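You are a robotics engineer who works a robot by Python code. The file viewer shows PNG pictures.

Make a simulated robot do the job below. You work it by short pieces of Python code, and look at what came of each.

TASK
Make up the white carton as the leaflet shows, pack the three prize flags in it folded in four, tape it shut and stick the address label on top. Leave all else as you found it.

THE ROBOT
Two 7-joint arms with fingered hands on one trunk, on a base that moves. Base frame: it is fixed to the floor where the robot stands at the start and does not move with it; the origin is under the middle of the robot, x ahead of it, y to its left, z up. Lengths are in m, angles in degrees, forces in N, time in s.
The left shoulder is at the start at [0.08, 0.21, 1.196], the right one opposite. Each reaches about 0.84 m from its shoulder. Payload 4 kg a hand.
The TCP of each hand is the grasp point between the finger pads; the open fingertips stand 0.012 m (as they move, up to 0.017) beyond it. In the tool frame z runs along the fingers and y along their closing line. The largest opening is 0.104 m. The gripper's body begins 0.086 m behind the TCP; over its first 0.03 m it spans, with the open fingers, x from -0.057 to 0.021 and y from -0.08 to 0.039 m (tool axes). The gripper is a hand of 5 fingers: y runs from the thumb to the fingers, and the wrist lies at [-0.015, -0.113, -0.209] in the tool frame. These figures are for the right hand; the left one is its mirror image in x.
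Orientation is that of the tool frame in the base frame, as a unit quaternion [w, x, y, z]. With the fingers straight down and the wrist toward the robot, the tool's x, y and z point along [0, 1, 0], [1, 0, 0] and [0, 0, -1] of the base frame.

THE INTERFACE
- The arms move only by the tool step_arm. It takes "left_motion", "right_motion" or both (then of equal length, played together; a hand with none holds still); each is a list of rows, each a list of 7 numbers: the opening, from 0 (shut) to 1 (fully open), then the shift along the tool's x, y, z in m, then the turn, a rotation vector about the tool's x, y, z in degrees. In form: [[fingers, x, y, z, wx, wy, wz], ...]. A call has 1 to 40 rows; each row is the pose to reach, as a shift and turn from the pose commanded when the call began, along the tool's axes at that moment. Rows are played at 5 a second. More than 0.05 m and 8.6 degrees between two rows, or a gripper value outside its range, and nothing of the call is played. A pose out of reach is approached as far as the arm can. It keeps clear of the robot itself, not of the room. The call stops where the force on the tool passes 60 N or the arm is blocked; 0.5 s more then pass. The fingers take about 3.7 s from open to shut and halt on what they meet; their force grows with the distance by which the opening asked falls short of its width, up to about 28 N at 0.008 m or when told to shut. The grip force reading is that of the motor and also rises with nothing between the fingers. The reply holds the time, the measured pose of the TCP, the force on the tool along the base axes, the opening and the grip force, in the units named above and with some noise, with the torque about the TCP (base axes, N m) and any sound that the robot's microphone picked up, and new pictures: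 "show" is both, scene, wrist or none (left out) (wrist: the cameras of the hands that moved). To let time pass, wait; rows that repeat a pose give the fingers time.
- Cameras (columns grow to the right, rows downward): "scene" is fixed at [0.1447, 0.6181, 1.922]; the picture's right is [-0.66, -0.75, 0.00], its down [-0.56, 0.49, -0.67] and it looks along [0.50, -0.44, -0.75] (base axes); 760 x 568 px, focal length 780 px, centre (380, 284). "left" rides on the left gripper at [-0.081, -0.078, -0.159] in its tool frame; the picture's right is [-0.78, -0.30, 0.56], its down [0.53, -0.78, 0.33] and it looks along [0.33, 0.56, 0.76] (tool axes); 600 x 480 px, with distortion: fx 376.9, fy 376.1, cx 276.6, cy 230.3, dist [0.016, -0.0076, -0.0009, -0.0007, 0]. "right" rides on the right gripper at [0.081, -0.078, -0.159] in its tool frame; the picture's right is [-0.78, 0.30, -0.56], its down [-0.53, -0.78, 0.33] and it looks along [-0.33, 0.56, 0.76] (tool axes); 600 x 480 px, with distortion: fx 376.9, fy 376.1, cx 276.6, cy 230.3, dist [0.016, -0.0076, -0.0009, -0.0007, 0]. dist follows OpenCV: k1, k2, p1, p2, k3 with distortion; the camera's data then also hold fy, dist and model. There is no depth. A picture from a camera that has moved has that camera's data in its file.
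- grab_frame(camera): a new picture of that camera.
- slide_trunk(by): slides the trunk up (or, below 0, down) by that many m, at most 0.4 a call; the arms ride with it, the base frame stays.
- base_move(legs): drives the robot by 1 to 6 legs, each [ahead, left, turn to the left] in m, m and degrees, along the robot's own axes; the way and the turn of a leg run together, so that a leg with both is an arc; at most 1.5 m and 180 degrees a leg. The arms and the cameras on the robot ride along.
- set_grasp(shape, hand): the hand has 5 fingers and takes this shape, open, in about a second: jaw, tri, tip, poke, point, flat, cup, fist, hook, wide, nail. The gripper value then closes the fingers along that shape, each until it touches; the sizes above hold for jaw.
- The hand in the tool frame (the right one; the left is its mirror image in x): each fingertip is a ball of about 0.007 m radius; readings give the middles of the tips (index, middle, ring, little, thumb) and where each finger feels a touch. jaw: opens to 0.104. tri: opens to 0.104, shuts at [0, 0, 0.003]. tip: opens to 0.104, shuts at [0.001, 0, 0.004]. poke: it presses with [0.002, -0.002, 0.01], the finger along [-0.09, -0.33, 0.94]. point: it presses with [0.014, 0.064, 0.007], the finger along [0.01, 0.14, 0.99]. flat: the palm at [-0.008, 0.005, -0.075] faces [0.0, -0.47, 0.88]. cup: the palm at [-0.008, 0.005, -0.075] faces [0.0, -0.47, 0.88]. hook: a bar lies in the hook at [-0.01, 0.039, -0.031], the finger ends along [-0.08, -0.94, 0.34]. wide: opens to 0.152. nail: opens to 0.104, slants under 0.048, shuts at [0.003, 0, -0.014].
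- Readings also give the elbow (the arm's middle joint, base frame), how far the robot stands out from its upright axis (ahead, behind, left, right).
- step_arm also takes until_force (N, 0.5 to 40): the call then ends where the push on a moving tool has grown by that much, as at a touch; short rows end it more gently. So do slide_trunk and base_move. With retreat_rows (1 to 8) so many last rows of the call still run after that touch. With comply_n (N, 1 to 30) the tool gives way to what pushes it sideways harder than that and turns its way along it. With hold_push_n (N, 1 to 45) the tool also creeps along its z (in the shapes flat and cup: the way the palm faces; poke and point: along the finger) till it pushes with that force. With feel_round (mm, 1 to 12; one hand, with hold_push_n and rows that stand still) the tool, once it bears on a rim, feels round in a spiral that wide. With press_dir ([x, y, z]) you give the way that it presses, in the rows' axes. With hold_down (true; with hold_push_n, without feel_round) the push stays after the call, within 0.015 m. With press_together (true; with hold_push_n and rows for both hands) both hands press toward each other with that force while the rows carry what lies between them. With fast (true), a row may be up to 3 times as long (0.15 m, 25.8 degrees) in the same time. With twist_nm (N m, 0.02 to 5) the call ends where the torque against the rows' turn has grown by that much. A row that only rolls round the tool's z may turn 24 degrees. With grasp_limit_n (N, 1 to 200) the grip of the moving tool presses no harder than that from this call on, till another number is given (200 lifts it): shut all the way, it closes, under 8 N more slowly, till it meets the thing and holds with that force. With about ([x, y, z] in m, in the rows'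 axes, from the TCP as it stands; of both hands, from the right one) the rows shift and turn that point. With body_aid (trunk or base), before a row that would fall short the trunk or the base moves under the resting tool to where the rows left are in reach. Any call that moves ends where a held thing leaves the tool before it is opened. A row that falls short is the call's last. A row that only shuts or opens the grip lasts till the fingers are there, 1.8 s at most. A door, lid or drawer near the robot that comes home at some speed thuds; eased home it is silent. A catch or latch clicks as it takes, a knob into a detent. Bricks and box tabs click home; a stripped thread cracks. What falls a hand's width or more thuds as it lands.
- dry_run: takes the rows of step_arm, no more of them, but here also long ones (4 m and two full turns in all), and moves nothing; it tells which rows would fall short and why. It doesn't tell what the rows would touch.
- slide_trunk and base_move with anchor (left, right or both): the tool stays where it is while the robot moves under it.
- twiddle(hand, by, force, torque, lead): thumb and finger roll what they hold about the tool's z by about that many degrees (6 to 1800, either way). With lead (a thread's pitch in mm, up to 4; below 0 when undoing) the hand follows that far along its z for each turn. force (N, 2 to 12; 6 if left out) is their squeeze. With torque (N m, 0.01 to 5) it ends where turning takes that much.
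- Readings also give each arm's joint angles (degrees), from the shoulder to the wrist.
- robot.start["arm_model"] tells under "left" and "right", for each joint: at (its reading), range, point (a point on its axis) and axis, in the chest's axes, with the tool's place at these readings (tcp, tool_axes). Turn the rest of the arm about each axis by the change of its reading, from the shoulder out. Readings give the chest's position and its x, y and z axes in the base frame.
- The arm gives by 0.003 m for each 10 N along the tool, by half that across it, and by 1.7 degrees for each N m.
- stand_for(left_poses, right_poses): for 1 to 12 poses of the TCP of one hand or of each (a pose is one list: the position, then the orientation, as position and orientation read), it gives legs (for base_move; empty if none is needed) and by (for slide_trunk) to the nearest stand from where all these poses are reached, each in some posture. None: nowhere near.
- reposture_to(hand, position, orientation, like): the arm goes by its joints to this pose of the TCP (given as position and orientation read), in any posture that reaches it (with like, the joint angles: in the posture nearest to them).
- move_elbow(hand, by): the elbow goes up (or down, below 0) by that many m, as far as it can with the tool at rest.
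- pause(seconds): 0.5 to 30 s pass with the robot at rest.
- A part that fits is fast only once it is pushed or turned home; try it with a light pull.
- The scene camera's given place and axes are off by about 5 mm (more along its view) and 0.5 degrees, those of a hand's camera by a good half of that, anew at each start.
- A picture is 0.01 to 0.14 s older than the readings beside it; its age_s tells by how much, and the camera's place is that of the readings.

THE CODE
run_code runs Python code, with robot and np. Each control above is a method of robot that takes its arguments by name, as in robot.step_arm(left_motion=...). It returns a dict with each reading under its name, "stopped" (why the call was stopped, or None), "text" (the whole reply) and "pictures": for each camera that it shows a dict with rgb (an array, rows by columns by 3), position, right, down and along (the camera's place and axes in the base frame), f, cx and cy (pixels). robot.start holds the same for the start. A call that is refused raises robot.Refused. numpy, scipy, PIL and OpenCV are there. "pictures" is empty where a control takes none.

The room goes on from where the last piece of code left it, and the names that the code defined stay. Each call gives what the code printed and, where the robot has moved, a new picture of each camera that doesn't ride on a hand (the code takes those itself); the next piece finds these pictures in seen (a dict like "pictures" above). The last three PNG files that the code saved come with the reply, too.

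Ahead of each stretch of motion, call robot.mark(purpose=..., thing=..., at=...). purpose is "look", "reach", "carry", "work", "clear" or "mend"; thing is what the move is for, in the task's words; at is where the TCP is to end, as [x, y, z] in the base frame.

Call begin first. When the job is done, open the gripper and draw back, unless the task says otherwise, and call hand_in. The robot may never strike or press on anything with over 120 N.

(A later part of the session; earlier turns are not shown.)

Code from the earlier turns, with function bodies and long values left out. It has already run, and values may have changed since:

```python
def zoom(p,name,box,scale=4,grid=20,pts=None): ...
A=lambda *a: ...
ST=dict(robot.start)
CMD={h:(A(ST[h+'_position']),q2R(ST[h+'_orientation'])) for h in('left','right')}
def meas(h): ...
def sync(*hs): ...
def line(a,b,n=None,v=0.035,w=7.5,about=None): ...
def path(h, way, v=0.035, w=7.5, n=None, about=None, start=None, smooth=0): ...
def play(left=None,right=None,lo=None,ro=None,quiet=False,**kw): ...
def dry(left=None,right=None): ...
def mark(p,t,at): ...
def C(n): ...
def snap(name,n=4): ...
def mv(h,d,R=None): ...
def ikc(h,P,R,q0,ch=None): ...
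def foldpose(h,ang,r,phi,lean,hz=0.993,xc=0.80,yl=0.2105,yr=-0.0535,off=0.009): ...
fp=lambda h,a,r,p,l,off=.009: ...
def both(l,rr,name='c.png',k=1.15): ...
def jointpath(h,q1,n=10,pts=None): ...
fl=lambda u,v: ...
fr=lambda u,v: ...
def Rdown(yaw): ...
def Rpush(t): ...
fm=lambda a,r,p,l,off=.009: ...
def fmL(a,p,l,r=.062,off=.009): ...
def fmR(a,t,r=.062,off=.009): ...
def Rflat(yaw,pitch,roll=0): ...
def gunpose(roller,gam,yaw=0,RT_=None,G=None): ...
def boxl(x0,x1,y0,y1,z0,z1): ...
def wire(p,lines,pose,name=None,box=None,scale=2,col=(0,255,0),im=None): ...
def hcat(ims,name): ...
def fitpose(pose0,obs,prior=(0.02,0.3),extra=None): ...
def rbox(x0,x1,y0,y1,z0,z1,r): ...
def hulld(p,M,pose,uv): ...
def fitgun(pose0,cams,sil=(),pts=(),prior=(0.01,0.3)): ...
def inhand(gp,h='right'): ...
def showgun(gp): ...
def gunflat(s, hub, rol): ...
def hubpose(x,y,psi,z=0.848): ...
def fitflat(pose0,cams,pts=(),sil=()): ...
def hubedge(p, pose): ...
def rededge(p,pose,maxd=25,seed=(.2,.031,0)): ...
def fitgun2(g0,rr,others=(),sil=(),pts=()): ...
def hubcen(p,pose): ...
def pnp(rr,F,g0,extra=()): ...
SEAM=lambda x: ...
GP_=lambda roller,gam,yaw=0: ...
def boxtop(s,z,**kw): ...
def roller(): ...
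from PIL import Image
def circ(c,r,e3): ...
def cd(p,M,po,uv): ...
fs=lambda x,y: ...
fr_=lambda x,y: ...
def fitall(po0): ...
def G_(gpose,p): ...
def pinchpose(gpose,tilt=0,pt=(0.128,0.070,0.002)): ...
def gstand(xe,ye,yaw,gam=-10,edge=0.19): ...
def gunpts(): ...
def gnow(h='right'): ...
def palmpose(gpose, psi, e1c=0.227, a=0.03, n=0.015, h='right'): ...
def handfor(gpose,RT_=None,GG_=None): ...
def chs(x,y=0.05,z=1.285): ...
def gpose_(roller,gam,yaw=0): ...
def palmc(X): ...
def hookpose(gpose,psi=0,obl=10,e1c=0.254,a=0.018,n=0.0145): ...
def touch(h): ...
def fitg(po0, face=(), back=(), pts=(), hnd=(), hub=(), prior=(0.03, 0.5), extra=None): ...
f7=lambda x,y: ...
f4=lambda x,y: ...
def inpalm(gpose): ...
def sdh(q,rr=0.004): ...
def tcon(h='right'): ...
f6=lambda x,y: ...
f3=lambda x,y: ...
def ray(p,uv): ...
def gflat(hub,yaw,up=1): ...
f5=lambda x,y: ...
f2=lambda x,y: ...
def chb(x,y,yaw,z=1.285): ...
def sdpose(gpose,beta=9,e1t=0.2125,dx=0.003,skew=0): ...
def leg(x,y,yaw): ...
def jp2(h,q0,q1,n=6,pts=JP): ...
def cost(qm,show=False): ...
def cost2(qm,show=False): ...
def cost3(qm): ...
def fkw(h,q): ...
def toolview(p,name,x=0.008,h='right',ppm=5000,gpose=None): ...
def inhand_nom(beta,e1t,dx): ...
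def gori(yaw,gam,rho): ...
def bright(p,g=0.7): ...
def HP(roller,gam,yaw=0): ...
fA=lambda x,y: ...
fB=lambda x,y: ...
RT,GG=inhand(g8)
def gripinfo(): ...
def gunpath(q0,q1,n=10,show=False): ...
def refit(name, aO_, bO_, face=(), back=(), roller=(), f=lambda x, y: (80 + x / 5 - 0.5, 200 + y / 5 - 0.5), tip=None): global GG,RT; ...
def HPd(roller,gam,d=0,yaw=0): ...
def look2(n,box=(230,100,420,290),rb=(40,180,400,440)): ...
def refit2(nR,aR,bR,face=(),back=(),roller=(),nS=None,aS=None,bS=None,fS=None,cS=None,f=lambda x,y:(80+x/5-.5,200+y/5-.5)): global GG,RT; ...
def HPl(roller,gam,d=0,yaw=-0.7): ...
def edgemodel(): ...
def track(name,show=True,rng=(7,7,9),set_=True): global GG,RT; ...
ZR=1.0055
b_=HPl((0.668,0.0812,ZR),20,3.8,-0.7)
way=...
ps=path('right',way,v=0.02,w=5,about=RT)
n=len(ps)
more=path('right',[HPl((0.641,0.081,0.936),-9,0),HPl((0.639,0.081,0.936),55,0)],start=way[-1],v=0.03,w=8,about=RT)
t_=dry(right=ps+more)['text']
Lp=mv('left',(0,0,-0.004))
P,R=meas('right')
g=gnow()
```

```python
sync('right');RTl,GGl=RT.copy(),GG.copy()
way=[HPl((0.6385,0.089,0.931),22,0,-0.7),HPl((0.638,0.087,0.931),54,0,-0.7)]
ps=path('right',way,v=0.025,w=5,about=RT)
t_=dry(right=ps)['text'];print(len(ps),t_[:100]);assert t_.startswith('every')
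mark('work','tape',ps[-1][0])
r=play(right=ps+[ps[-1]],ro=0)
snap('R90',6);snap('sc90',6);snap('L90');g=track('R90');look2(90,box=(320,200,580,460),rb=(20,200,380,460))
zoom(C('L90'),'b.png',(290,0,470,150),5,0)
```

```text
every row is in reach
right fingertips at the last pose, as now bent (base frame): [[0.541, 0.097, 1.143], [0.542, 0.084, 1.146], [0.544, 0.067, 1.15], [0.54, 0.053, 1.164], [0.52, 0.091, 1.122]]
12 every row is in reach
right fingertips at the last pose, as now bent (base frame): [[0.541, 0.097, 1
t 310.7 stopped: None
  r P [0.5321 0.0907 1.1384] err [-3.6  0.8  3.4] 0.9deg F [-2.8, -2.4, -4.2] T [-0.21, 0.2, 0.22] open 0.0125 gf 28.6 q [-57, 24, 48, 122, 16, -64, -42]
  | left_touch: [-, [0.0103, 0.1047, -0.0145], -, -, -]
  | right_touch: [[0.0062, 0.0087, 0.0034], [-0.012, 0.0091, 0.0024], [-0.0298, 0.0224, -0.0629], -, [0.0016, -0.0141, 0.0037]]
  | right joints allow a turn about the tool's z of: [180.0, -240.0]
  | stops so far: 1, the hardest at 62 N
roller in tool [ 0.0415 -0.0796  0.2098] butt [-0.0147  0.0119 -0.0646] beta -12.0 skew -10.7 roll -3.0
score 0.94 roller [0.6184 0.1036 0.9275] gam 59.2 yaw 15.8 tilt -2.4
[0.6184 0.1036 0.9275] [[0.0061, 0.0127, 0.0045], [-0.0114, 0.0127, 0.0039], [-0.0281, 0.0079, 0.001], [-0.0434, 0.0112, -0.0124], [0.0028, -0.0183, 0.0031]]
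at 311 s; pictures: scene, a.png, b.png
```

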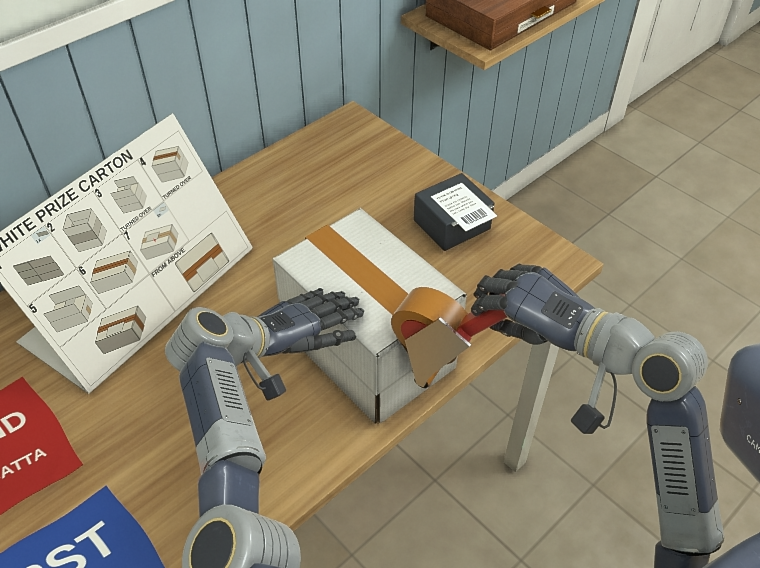

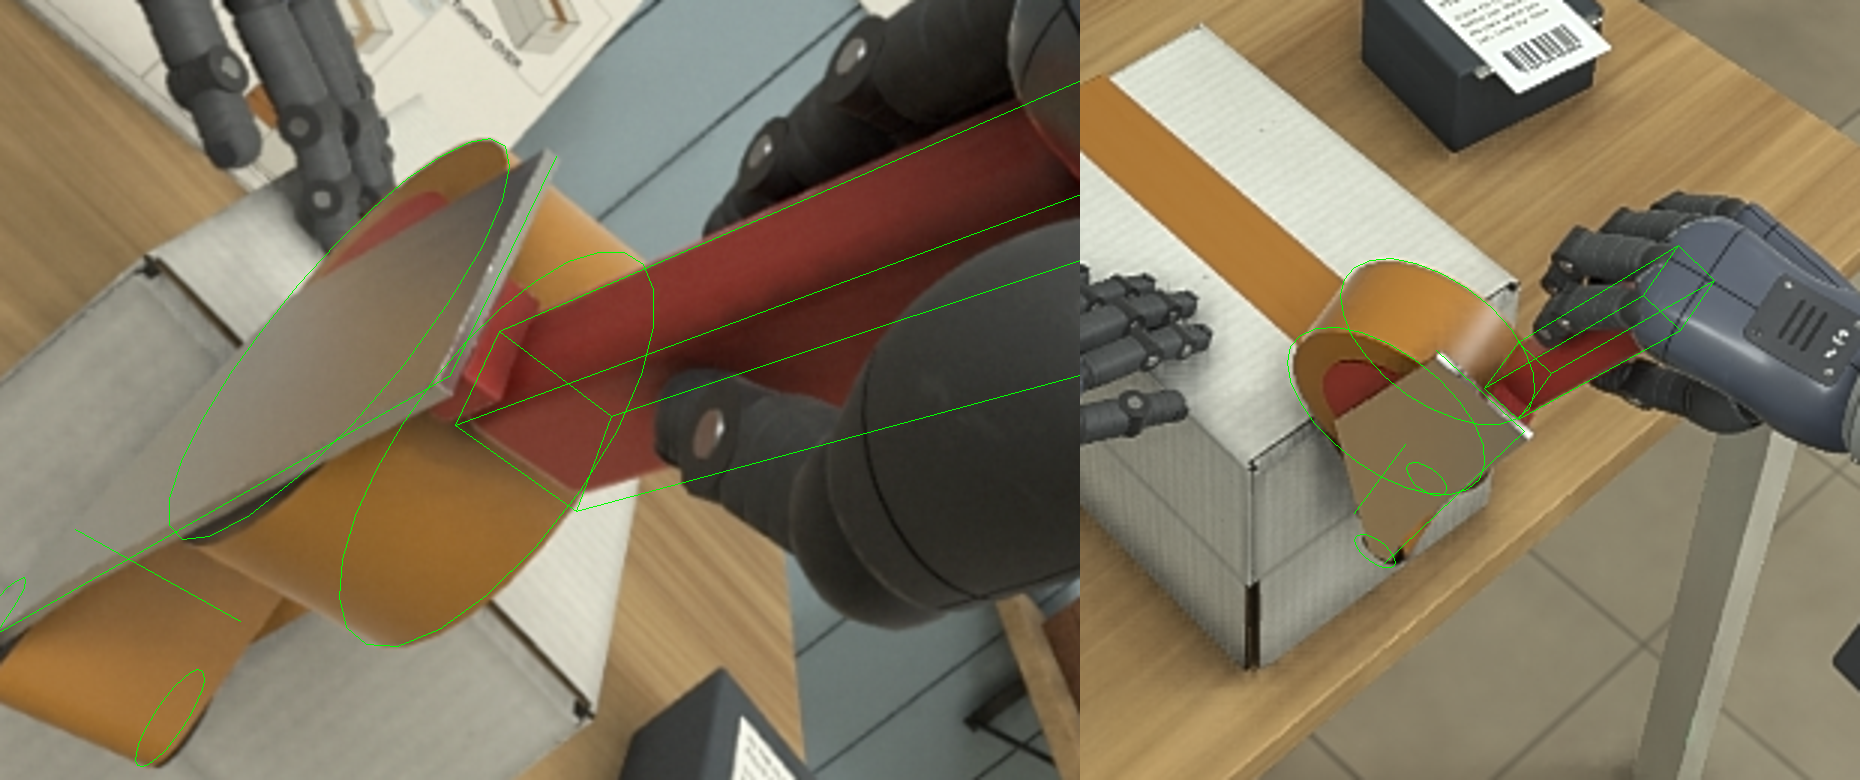

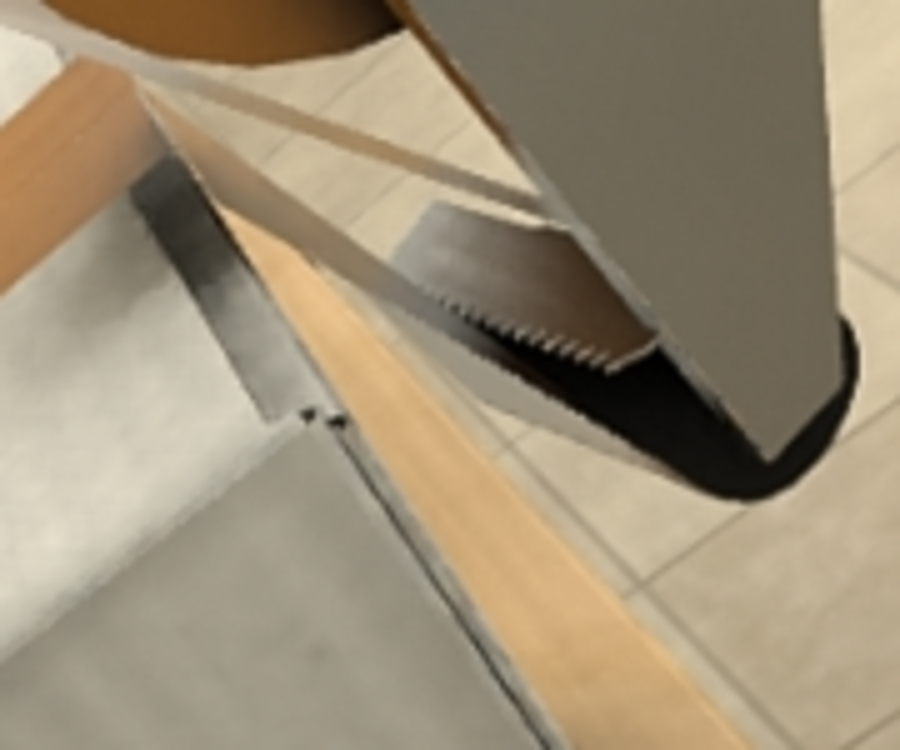

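```python
sync('right');RTl,GGl=RT.copy(),GG.copy()
way=[HPl((0.622,0.096,0.945),38,0,7),HPl((0.632,0.084,0.982),0,0,-0.7)]
ps=path('right',way,v=0.025,w=5,about=RT)
more=path('right',[HPl((0.64,0.084,0.94),-2,0,-0.7),HPl((0.64,0.084,0.94),58,0,-0.7)],start=way[-1],v=0.03,w=8,about=RT)
t_=dry(right=ps+more)['text'];print(len(ps),t_[:200]);assert t_.startswith('every')
mark('mend','tape',ps[-1][0])
r=play(right=ps,ro=0)
snap('R91',6);snap('sc91',6);snap('L91');g=track('R91');look2(91,box=(320,200,580,460),rb=(0,220,360,480))
zoom(C('L91'),'b.png',(290,0,470,150),5,0)
```

```text
every row is in reach
right fingertips at the last pose, as now bent (base frame): [[0.561, 0.093, 1.154], [0.56, 0.077, 1.158], [0.553, 0.06, 1.159], [0.545, 0.048, 1.173], [0.538, 0.087, 1.134]]
13 every row is in reach
right fingertips at the last pose, as now bent (base frame): [[0.561, 0.093, 1.154], [0.56, 0.077, 1.158], [0.553, 0.06, 1.159], [0.545, 0.048, 1.173], [0.538, 0.087, 1.134]]
t 313.9 stopped: None
  r P [0.4075 0.0891 1.0141] err [ 1.2  0.  -1.3] 0.4deg F [-4.3, -5.7, -2.2] T [-0.76, 1.12, 0.71] open 0.013 gf 28.0 q [20, -20, -30, 77, -10, 80, -7]
  | left_touch: [-, [0.0094, 0.105, -0.0151], -, -, -]
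  | right_touch: [[0.006, 0.0084, 0.0026], [-0.01, 0.0087, 0.002], [-0.0302, 0.024, -0.0624], -, [-0.0001, -0.0147, 0.0052]]
  | right joints allow a turn about the tool's z of: [130.0, -150.0]
  | stops so far: 1, the hardest at 62 N
roller in tool [ 0.0389 -0.08    0.2103] butt [-0.0166  0.0129 -0.0638] beta -12.2 skew -11.2 roll 2.5
score 1.07 roller [0.6333 0.0799 0.9814] gam 0.1 yaw -0.6 tilt -5.5
[0.6333 0.0799 0.9814] [[0.0077, 0.0123, 0.0044], [-0.0104, 0.0141, 0.0028], [-0.0281, 0.0086, 0.0008], [-0.0434, 0.0112, -0.0124], [-0.0001, -0.0192, 0.0026]]
at 314 s; pictures: scene, a.png, b.png
```

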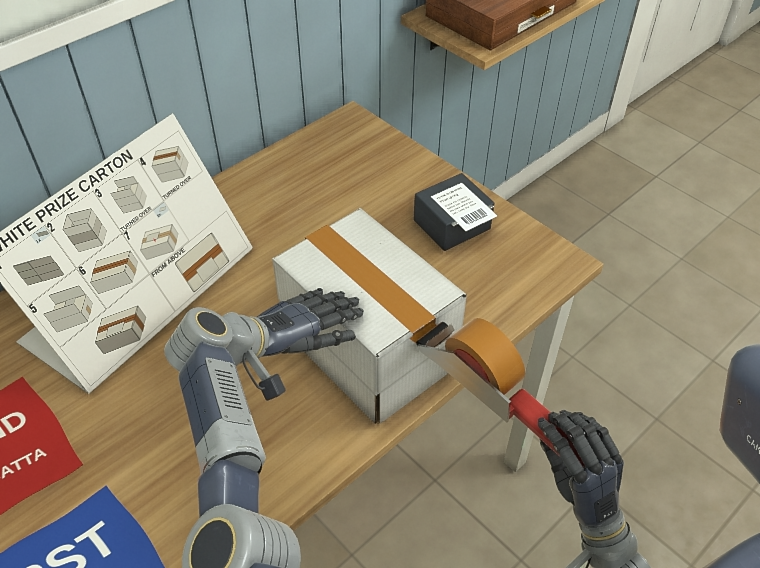

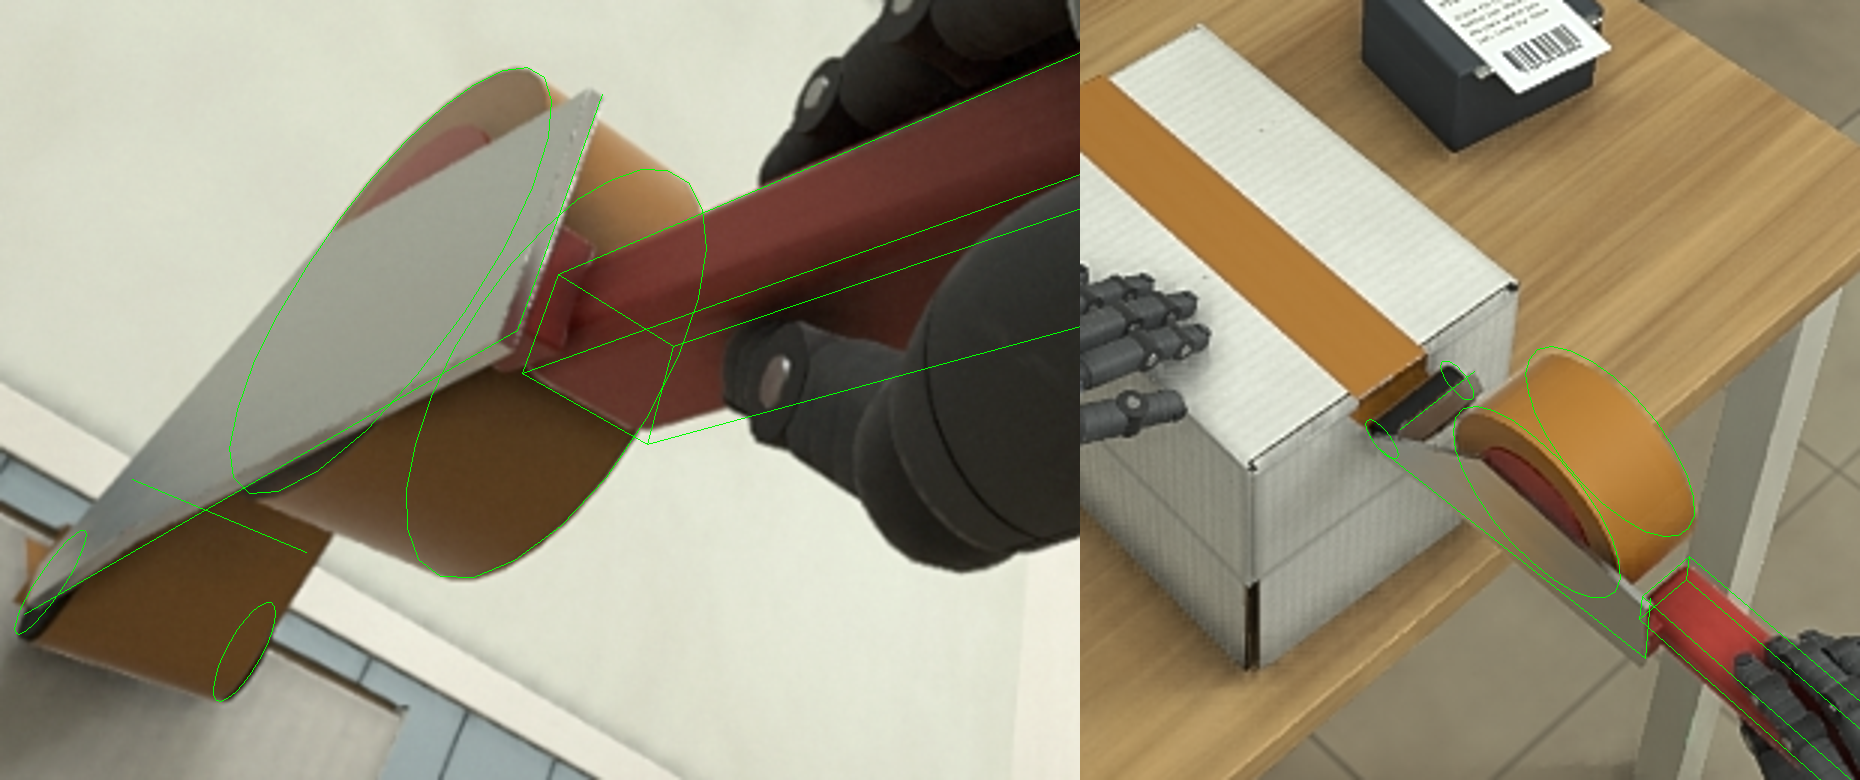

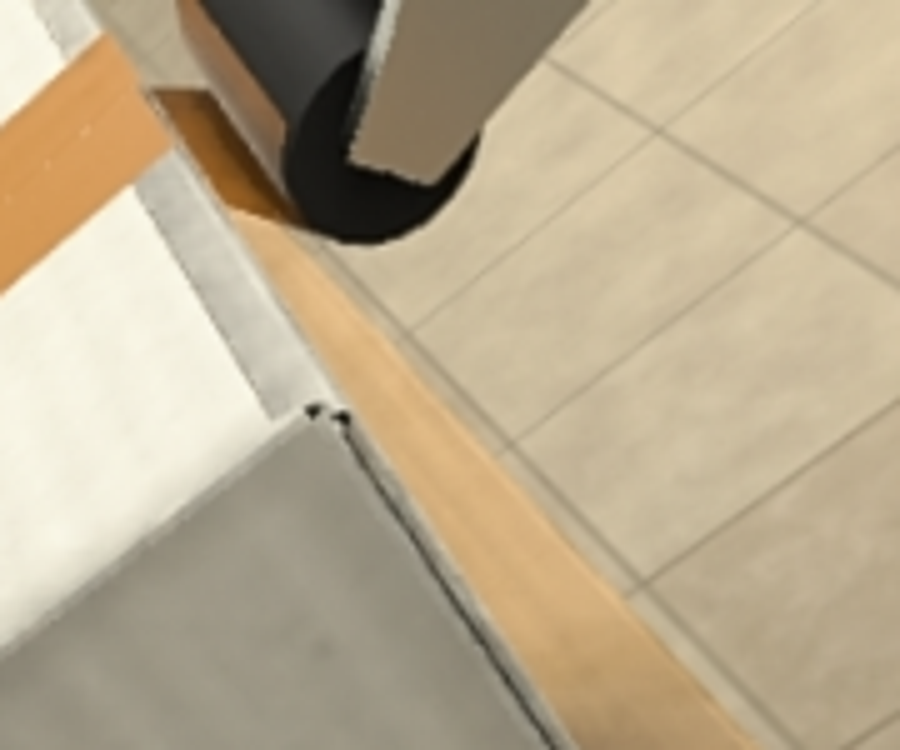

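```python
sync('right');RTl,GGl=RT.copy(),GG.copy();F0=A(ST['right_ft_force'])
b_=HPl((0.6445,0.0825,0.981),-5,0,-0.7)
mark('work','tape',b_[0])
r=play(right=line(CMD['right'],b_,4,about=RT)+[b_]*2,ro=0)
print('dF',A(r['right_mean force'])-F0,'left',r['left_mean force'])
snap('R92',6);snap('sc92',6);snap('L92');g=track('R92',rng=(4.2,4.2,6));look2(92,box=(320,200,580,460),rb=(0,220,360,480))
zoom(C('L92'),'b.png',(290,0,470,150),5,0)
```

```text
t 315.5 stopped: None
  r P [0.4141 0.0891 0.9944] err [-2.5  0.2  0.4] 0.4deg F [-10.6, -6.1, -0.9] T [-0.88, 1.43, 0.75] open 0.0133 gf 28.4 q [23, -13, -41, 65, 1, 89, -9]
  | left_mean force: [1.19, -2.53, 13.62]
  | left_touch: [[-0.0122, 0.0947, -0.0193], [0.0106, 0.105, -0.0142], -, -, -]
  | right_mean force: [-10.44, -5.96, -1.12]
  | right_touch: [[0.0058, 0.0076, 0.0028], [-0.0106, 0.0089, 0.0027], [-0.0298, 0.0245, -0.0623], -, [0.0008, -0.0142, 0.0037]]
  | right joints allow a turn about the tool's z of: [350.0, -150.0]
  | stops so far: 1, the hardest at 62 N
dF [-6.14 -0.26  1.08] left [1.19, -2.53, 13.62]
roller in tool [ 0.0389 -0.0812  0.2084] butt [-0.0159  0.014  -0.065 ] beta -12.7 skew -11.0 roll 2.0
score 1.12 roller [0.6407 0.0845 0.9802] gam -4.7 yaw -0.5 tilt 0.8
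[0.6407 0.0845 0.9802] [[0.0077, 0.0123, 0.0044], [-0.0104, 0.0141, 0.0028], [-0.0276, 0.0064, -0.0006], [-0.0434, 0.0112, -0.0124], [0.0007, -0.0182, 0.0031]]
at 316 s; pictures: scene, a.png, b.png
```

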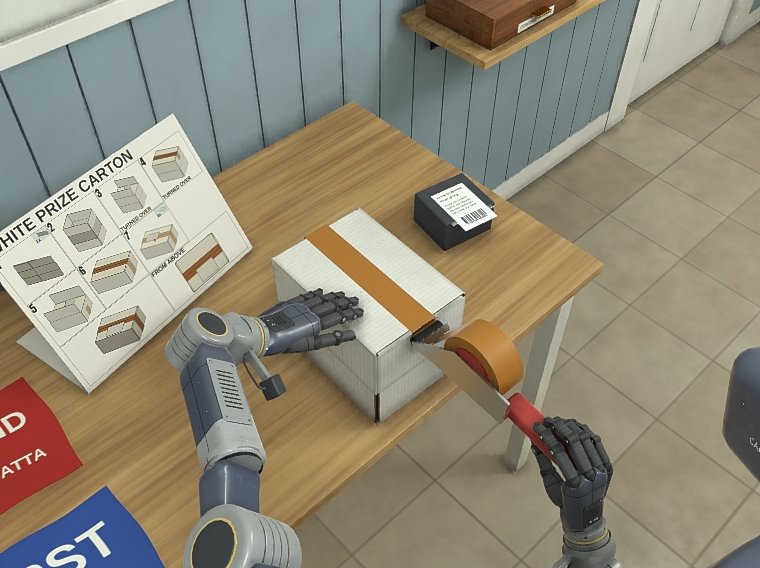

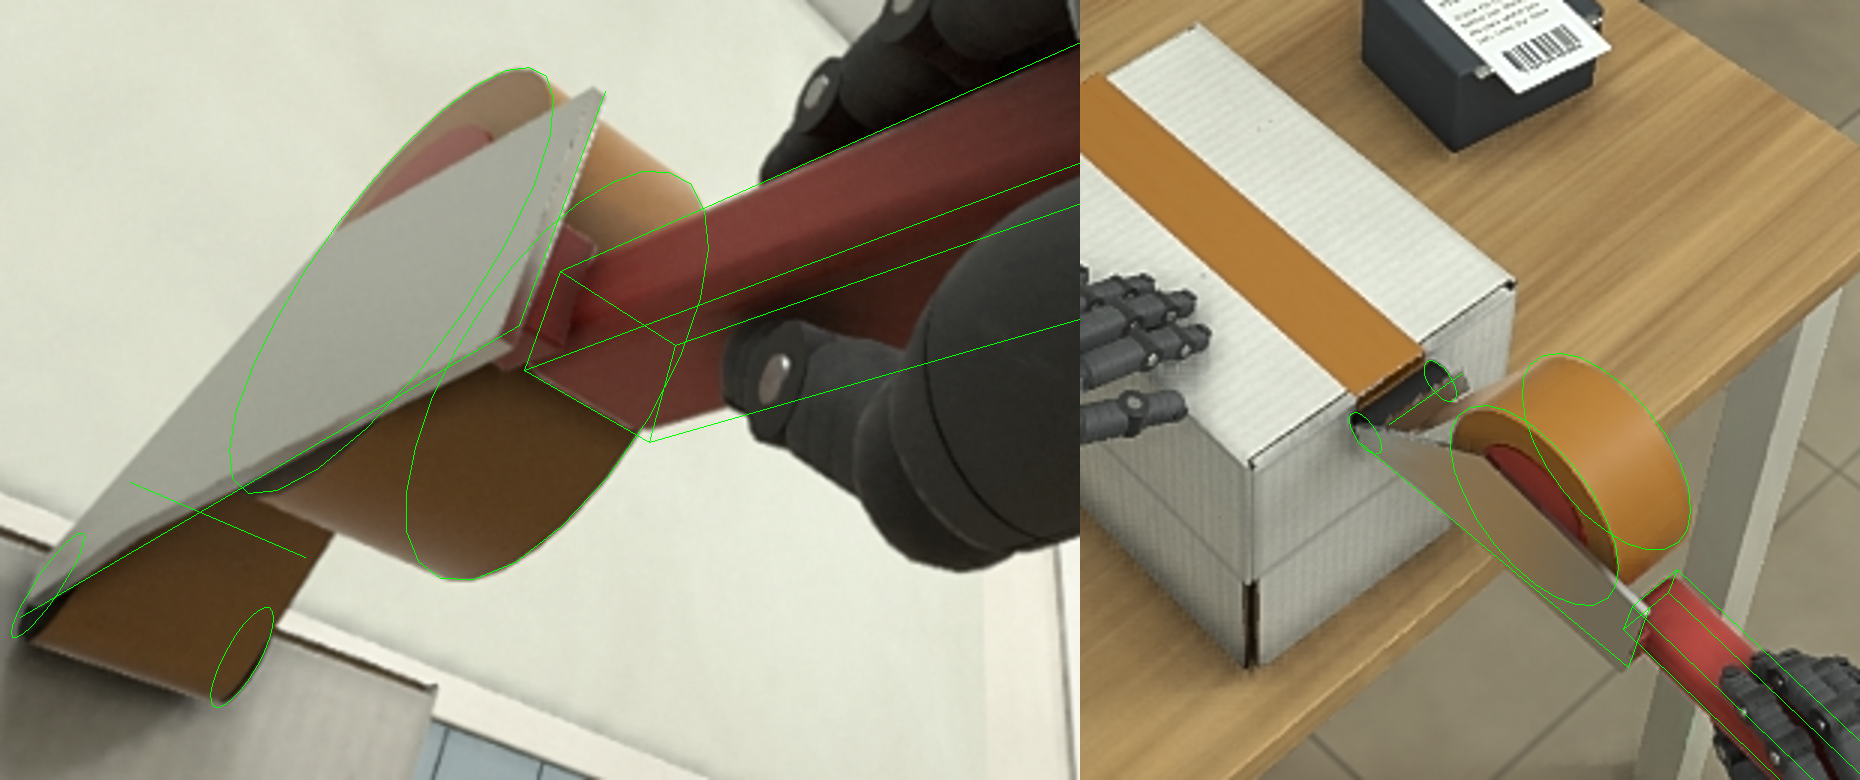

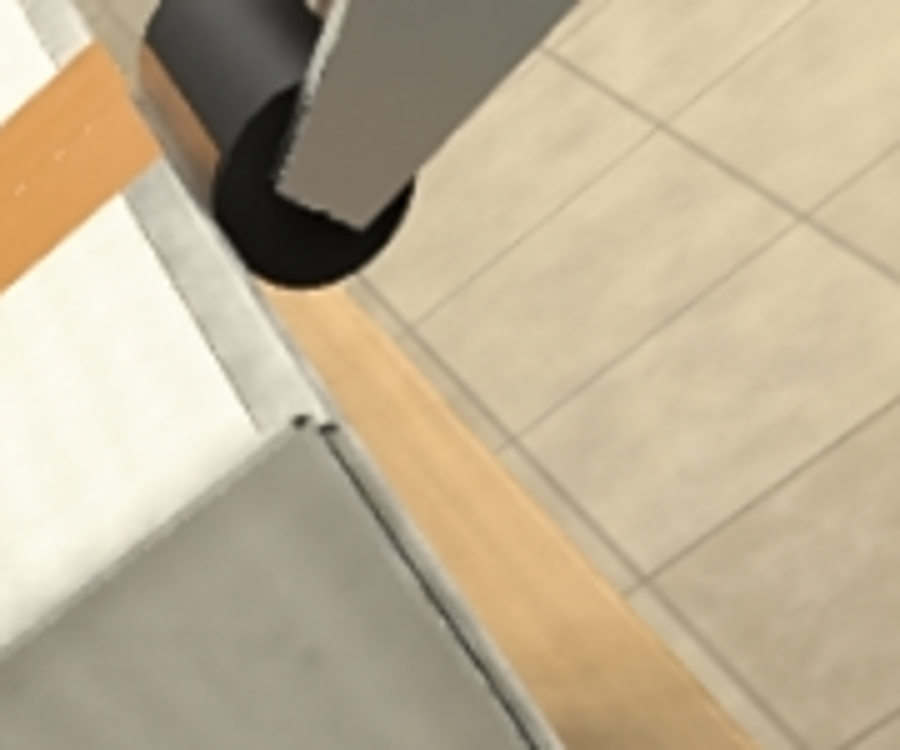

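```python
b_=HPl((0.6452,0.0815,0.937),-3,0,-0.7)
ps=line(CMD['right'],b_,6,about=RT);print(dry(right=ps)['text'][:40])
mark('work','tape',b_[0])
r=play(right=ps+[b_],ro=0)
print('dF',A(r['right_ft_force'])-F0)
snap('R93',6);snap('sc93',8);snap('L93');g=track('R93',rng=(5.6,4.2,6));look2(93,box=(320,200,580,460),rb=(0,220,360,480))
zoom(C('sc93'),'b.png',(385,300,475,400),8,10)
```

```text
every row is in reach
right fingertips at the last pose, as now bent (base frame): [[0.42, 0.094, 0.971], [0.415, 0.077, 0.972], [0.41, 0.062, 0.963], [0.395, 0.048, 0.963], [0.425, 0.087, 0.941]]
every row is in reach
right fingertips a
t 317.1 stopped: None
  r P [0.4153 0.0882 0.9587] err [-2.6  0.3  0.7] 0.7deg F [-11.8, -5.9, -2.0] T [-0.82, 1.22, 0.86] open 0.0133 gf 27.9 q [23, -9, -44, 56, 4, 94, -11]
  | left_touch: [-, [0.0104, 0.1049, -0.0147], -, -, -]
  | right_touch: [[0.0071, 0.0085, 0.0036], [-0.0101, 0.0089, 0.0021], [-0.0307, 0.0236, -0.0621], -, [0.0012, -0.0143, 0.0036]]
  | right joints allow a turn about the tool's z of: [350.0, -150.0]
  | heard: rip
  | stops so far: 1, the hardest at 62 N
dF [-7.5 -0.2  0.2]
roller in tool [ 0.0406 -0.083   0.2064] butt [-0.0167  0.0173 -0.0647] beta -13.8 skew -11.5 roll 2.0
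score 1.05 roller [0.6403 0.0855 0.9365] gam -2.1 yaw -0.0 tilt 0.9
[0.6403 0.0855 0.9365] [[0.0077, 0.0123, 0.0044], [-0.0104, 0.0141, 0.0028], [-0.0281, 0.0077, -0.0003], [-0.0434, 0.0112, -0.0124], [0.0007, -0.0182, 0.0031]]
at 317 s; pictures: scene, a.png, b.png
```

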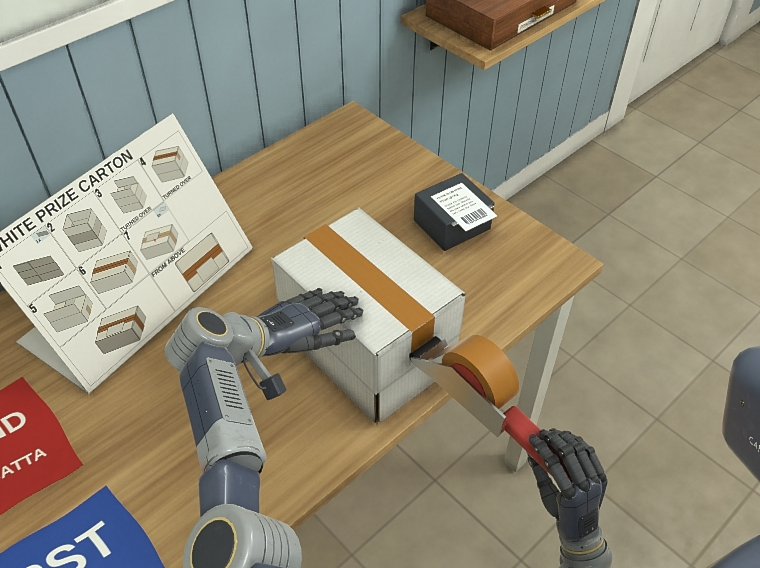

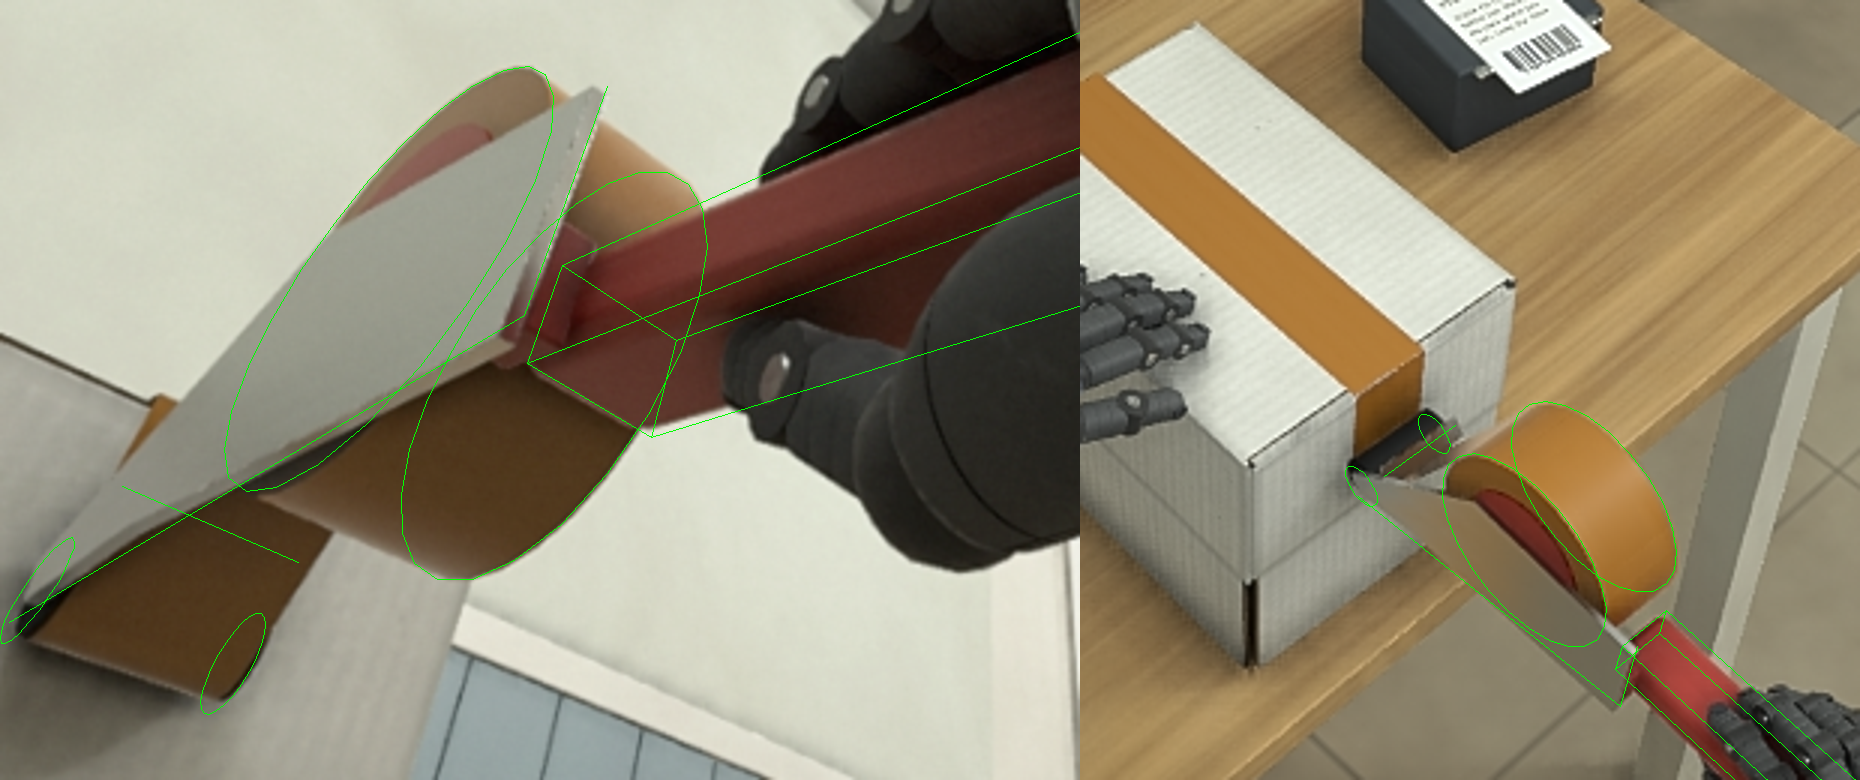

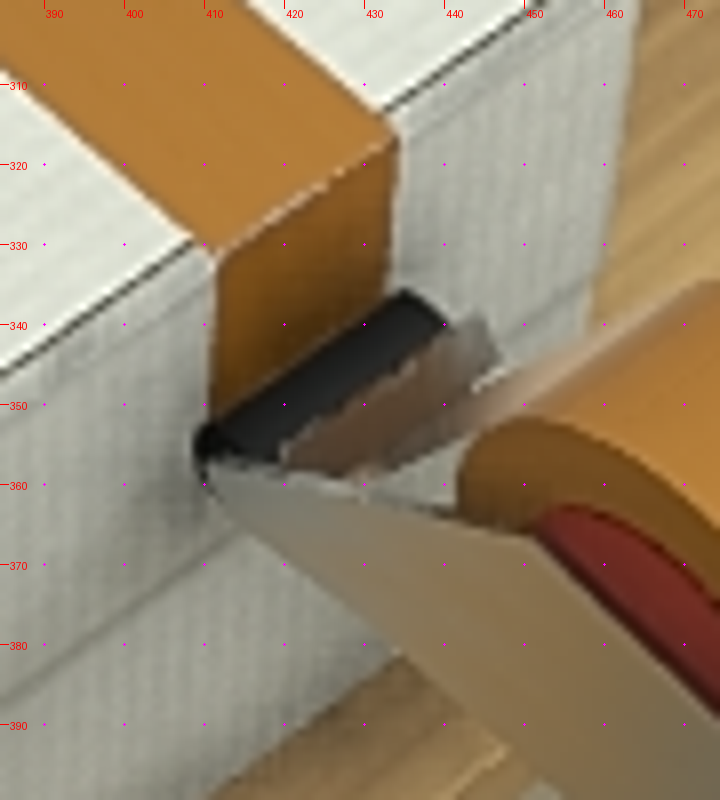

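```python
way=[HPl((0.6415,0.0815,0.937),12,0,-0.7),HPl((0.641,0.0815,0.937),48,0,-0.7)]
ps=path('right',way,v=0.025,w=5,about=RTl)
t_=dry(right=ps)['text'];assert t_.startswith('every')
mark('work','tape',ps[-1][0])
r=play(right=ps+[ps[-1]],ro=0)
snap('R94',6);snap('sc94',6);snap('L94');g=track('R94',rng=(4.2,4.2,6));look2(94,box=(320,200,580,460),rb=(0,220,360,480))
zoom(C('L94'),'b.png',(290,0,470,150),5,0)
```

```text
every row is in reach
right fingertips at the last pose, as now bent (base frame): [[0.525, 0.093, 1.134], [0.522, 0.076, 1.138], [0.513, 0.06, 1.137], [0.503, 0.047, 1.148], [0.505, 0.086, 1.111]]
t 322.5 stopped: None
  r P [0.5135 0.0863 1.1273] err [-0.8 -0.4  0.4] 0.4deg F [-2.2, -2.0, -4.5] T [-0.14, 0.43, 0.26] open 0.0133 gf 28.1 q [-19, 2, -15, 123, 141, 40, -155]
  | left_touch: [-, [0.0114, 0.106, -0.0153], -, -, -]
  | right_touch: [[0.0067, 0.0096, 0.0033], [-0.0101, 0.01, 0.0021], [-0.0302, 0.0239, -0.0616], -, [0.0009, -0.0134, 0.0042]]
  | right joints allow a turn about the tool's z of: [290.0, 0.0]
  | stops so far: 1, the hardest at 62 N
roller in tool [ 0.0383 -0.0806  0.2095] butt [-0.0149  0.015  -0.0641] beta -12.8 skew -10.6 roll 1.5
score 0.93 roller [0.64   0.0812 0.9381] gam 48.3 yaw -1.7 tilt 0.3
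[0.64   0.0812 0.9381] [[0.0077, 0.0123, 0.0044], [-0.0104, 0.0141, 0.0028], [-0.0274, 0.0087, 0.0002], [-0.0434, 0.0112, -0.0124], [0.0017, -0.018, 0.0032]]
at 323 s; pictures: scene, a.png, b.png
```

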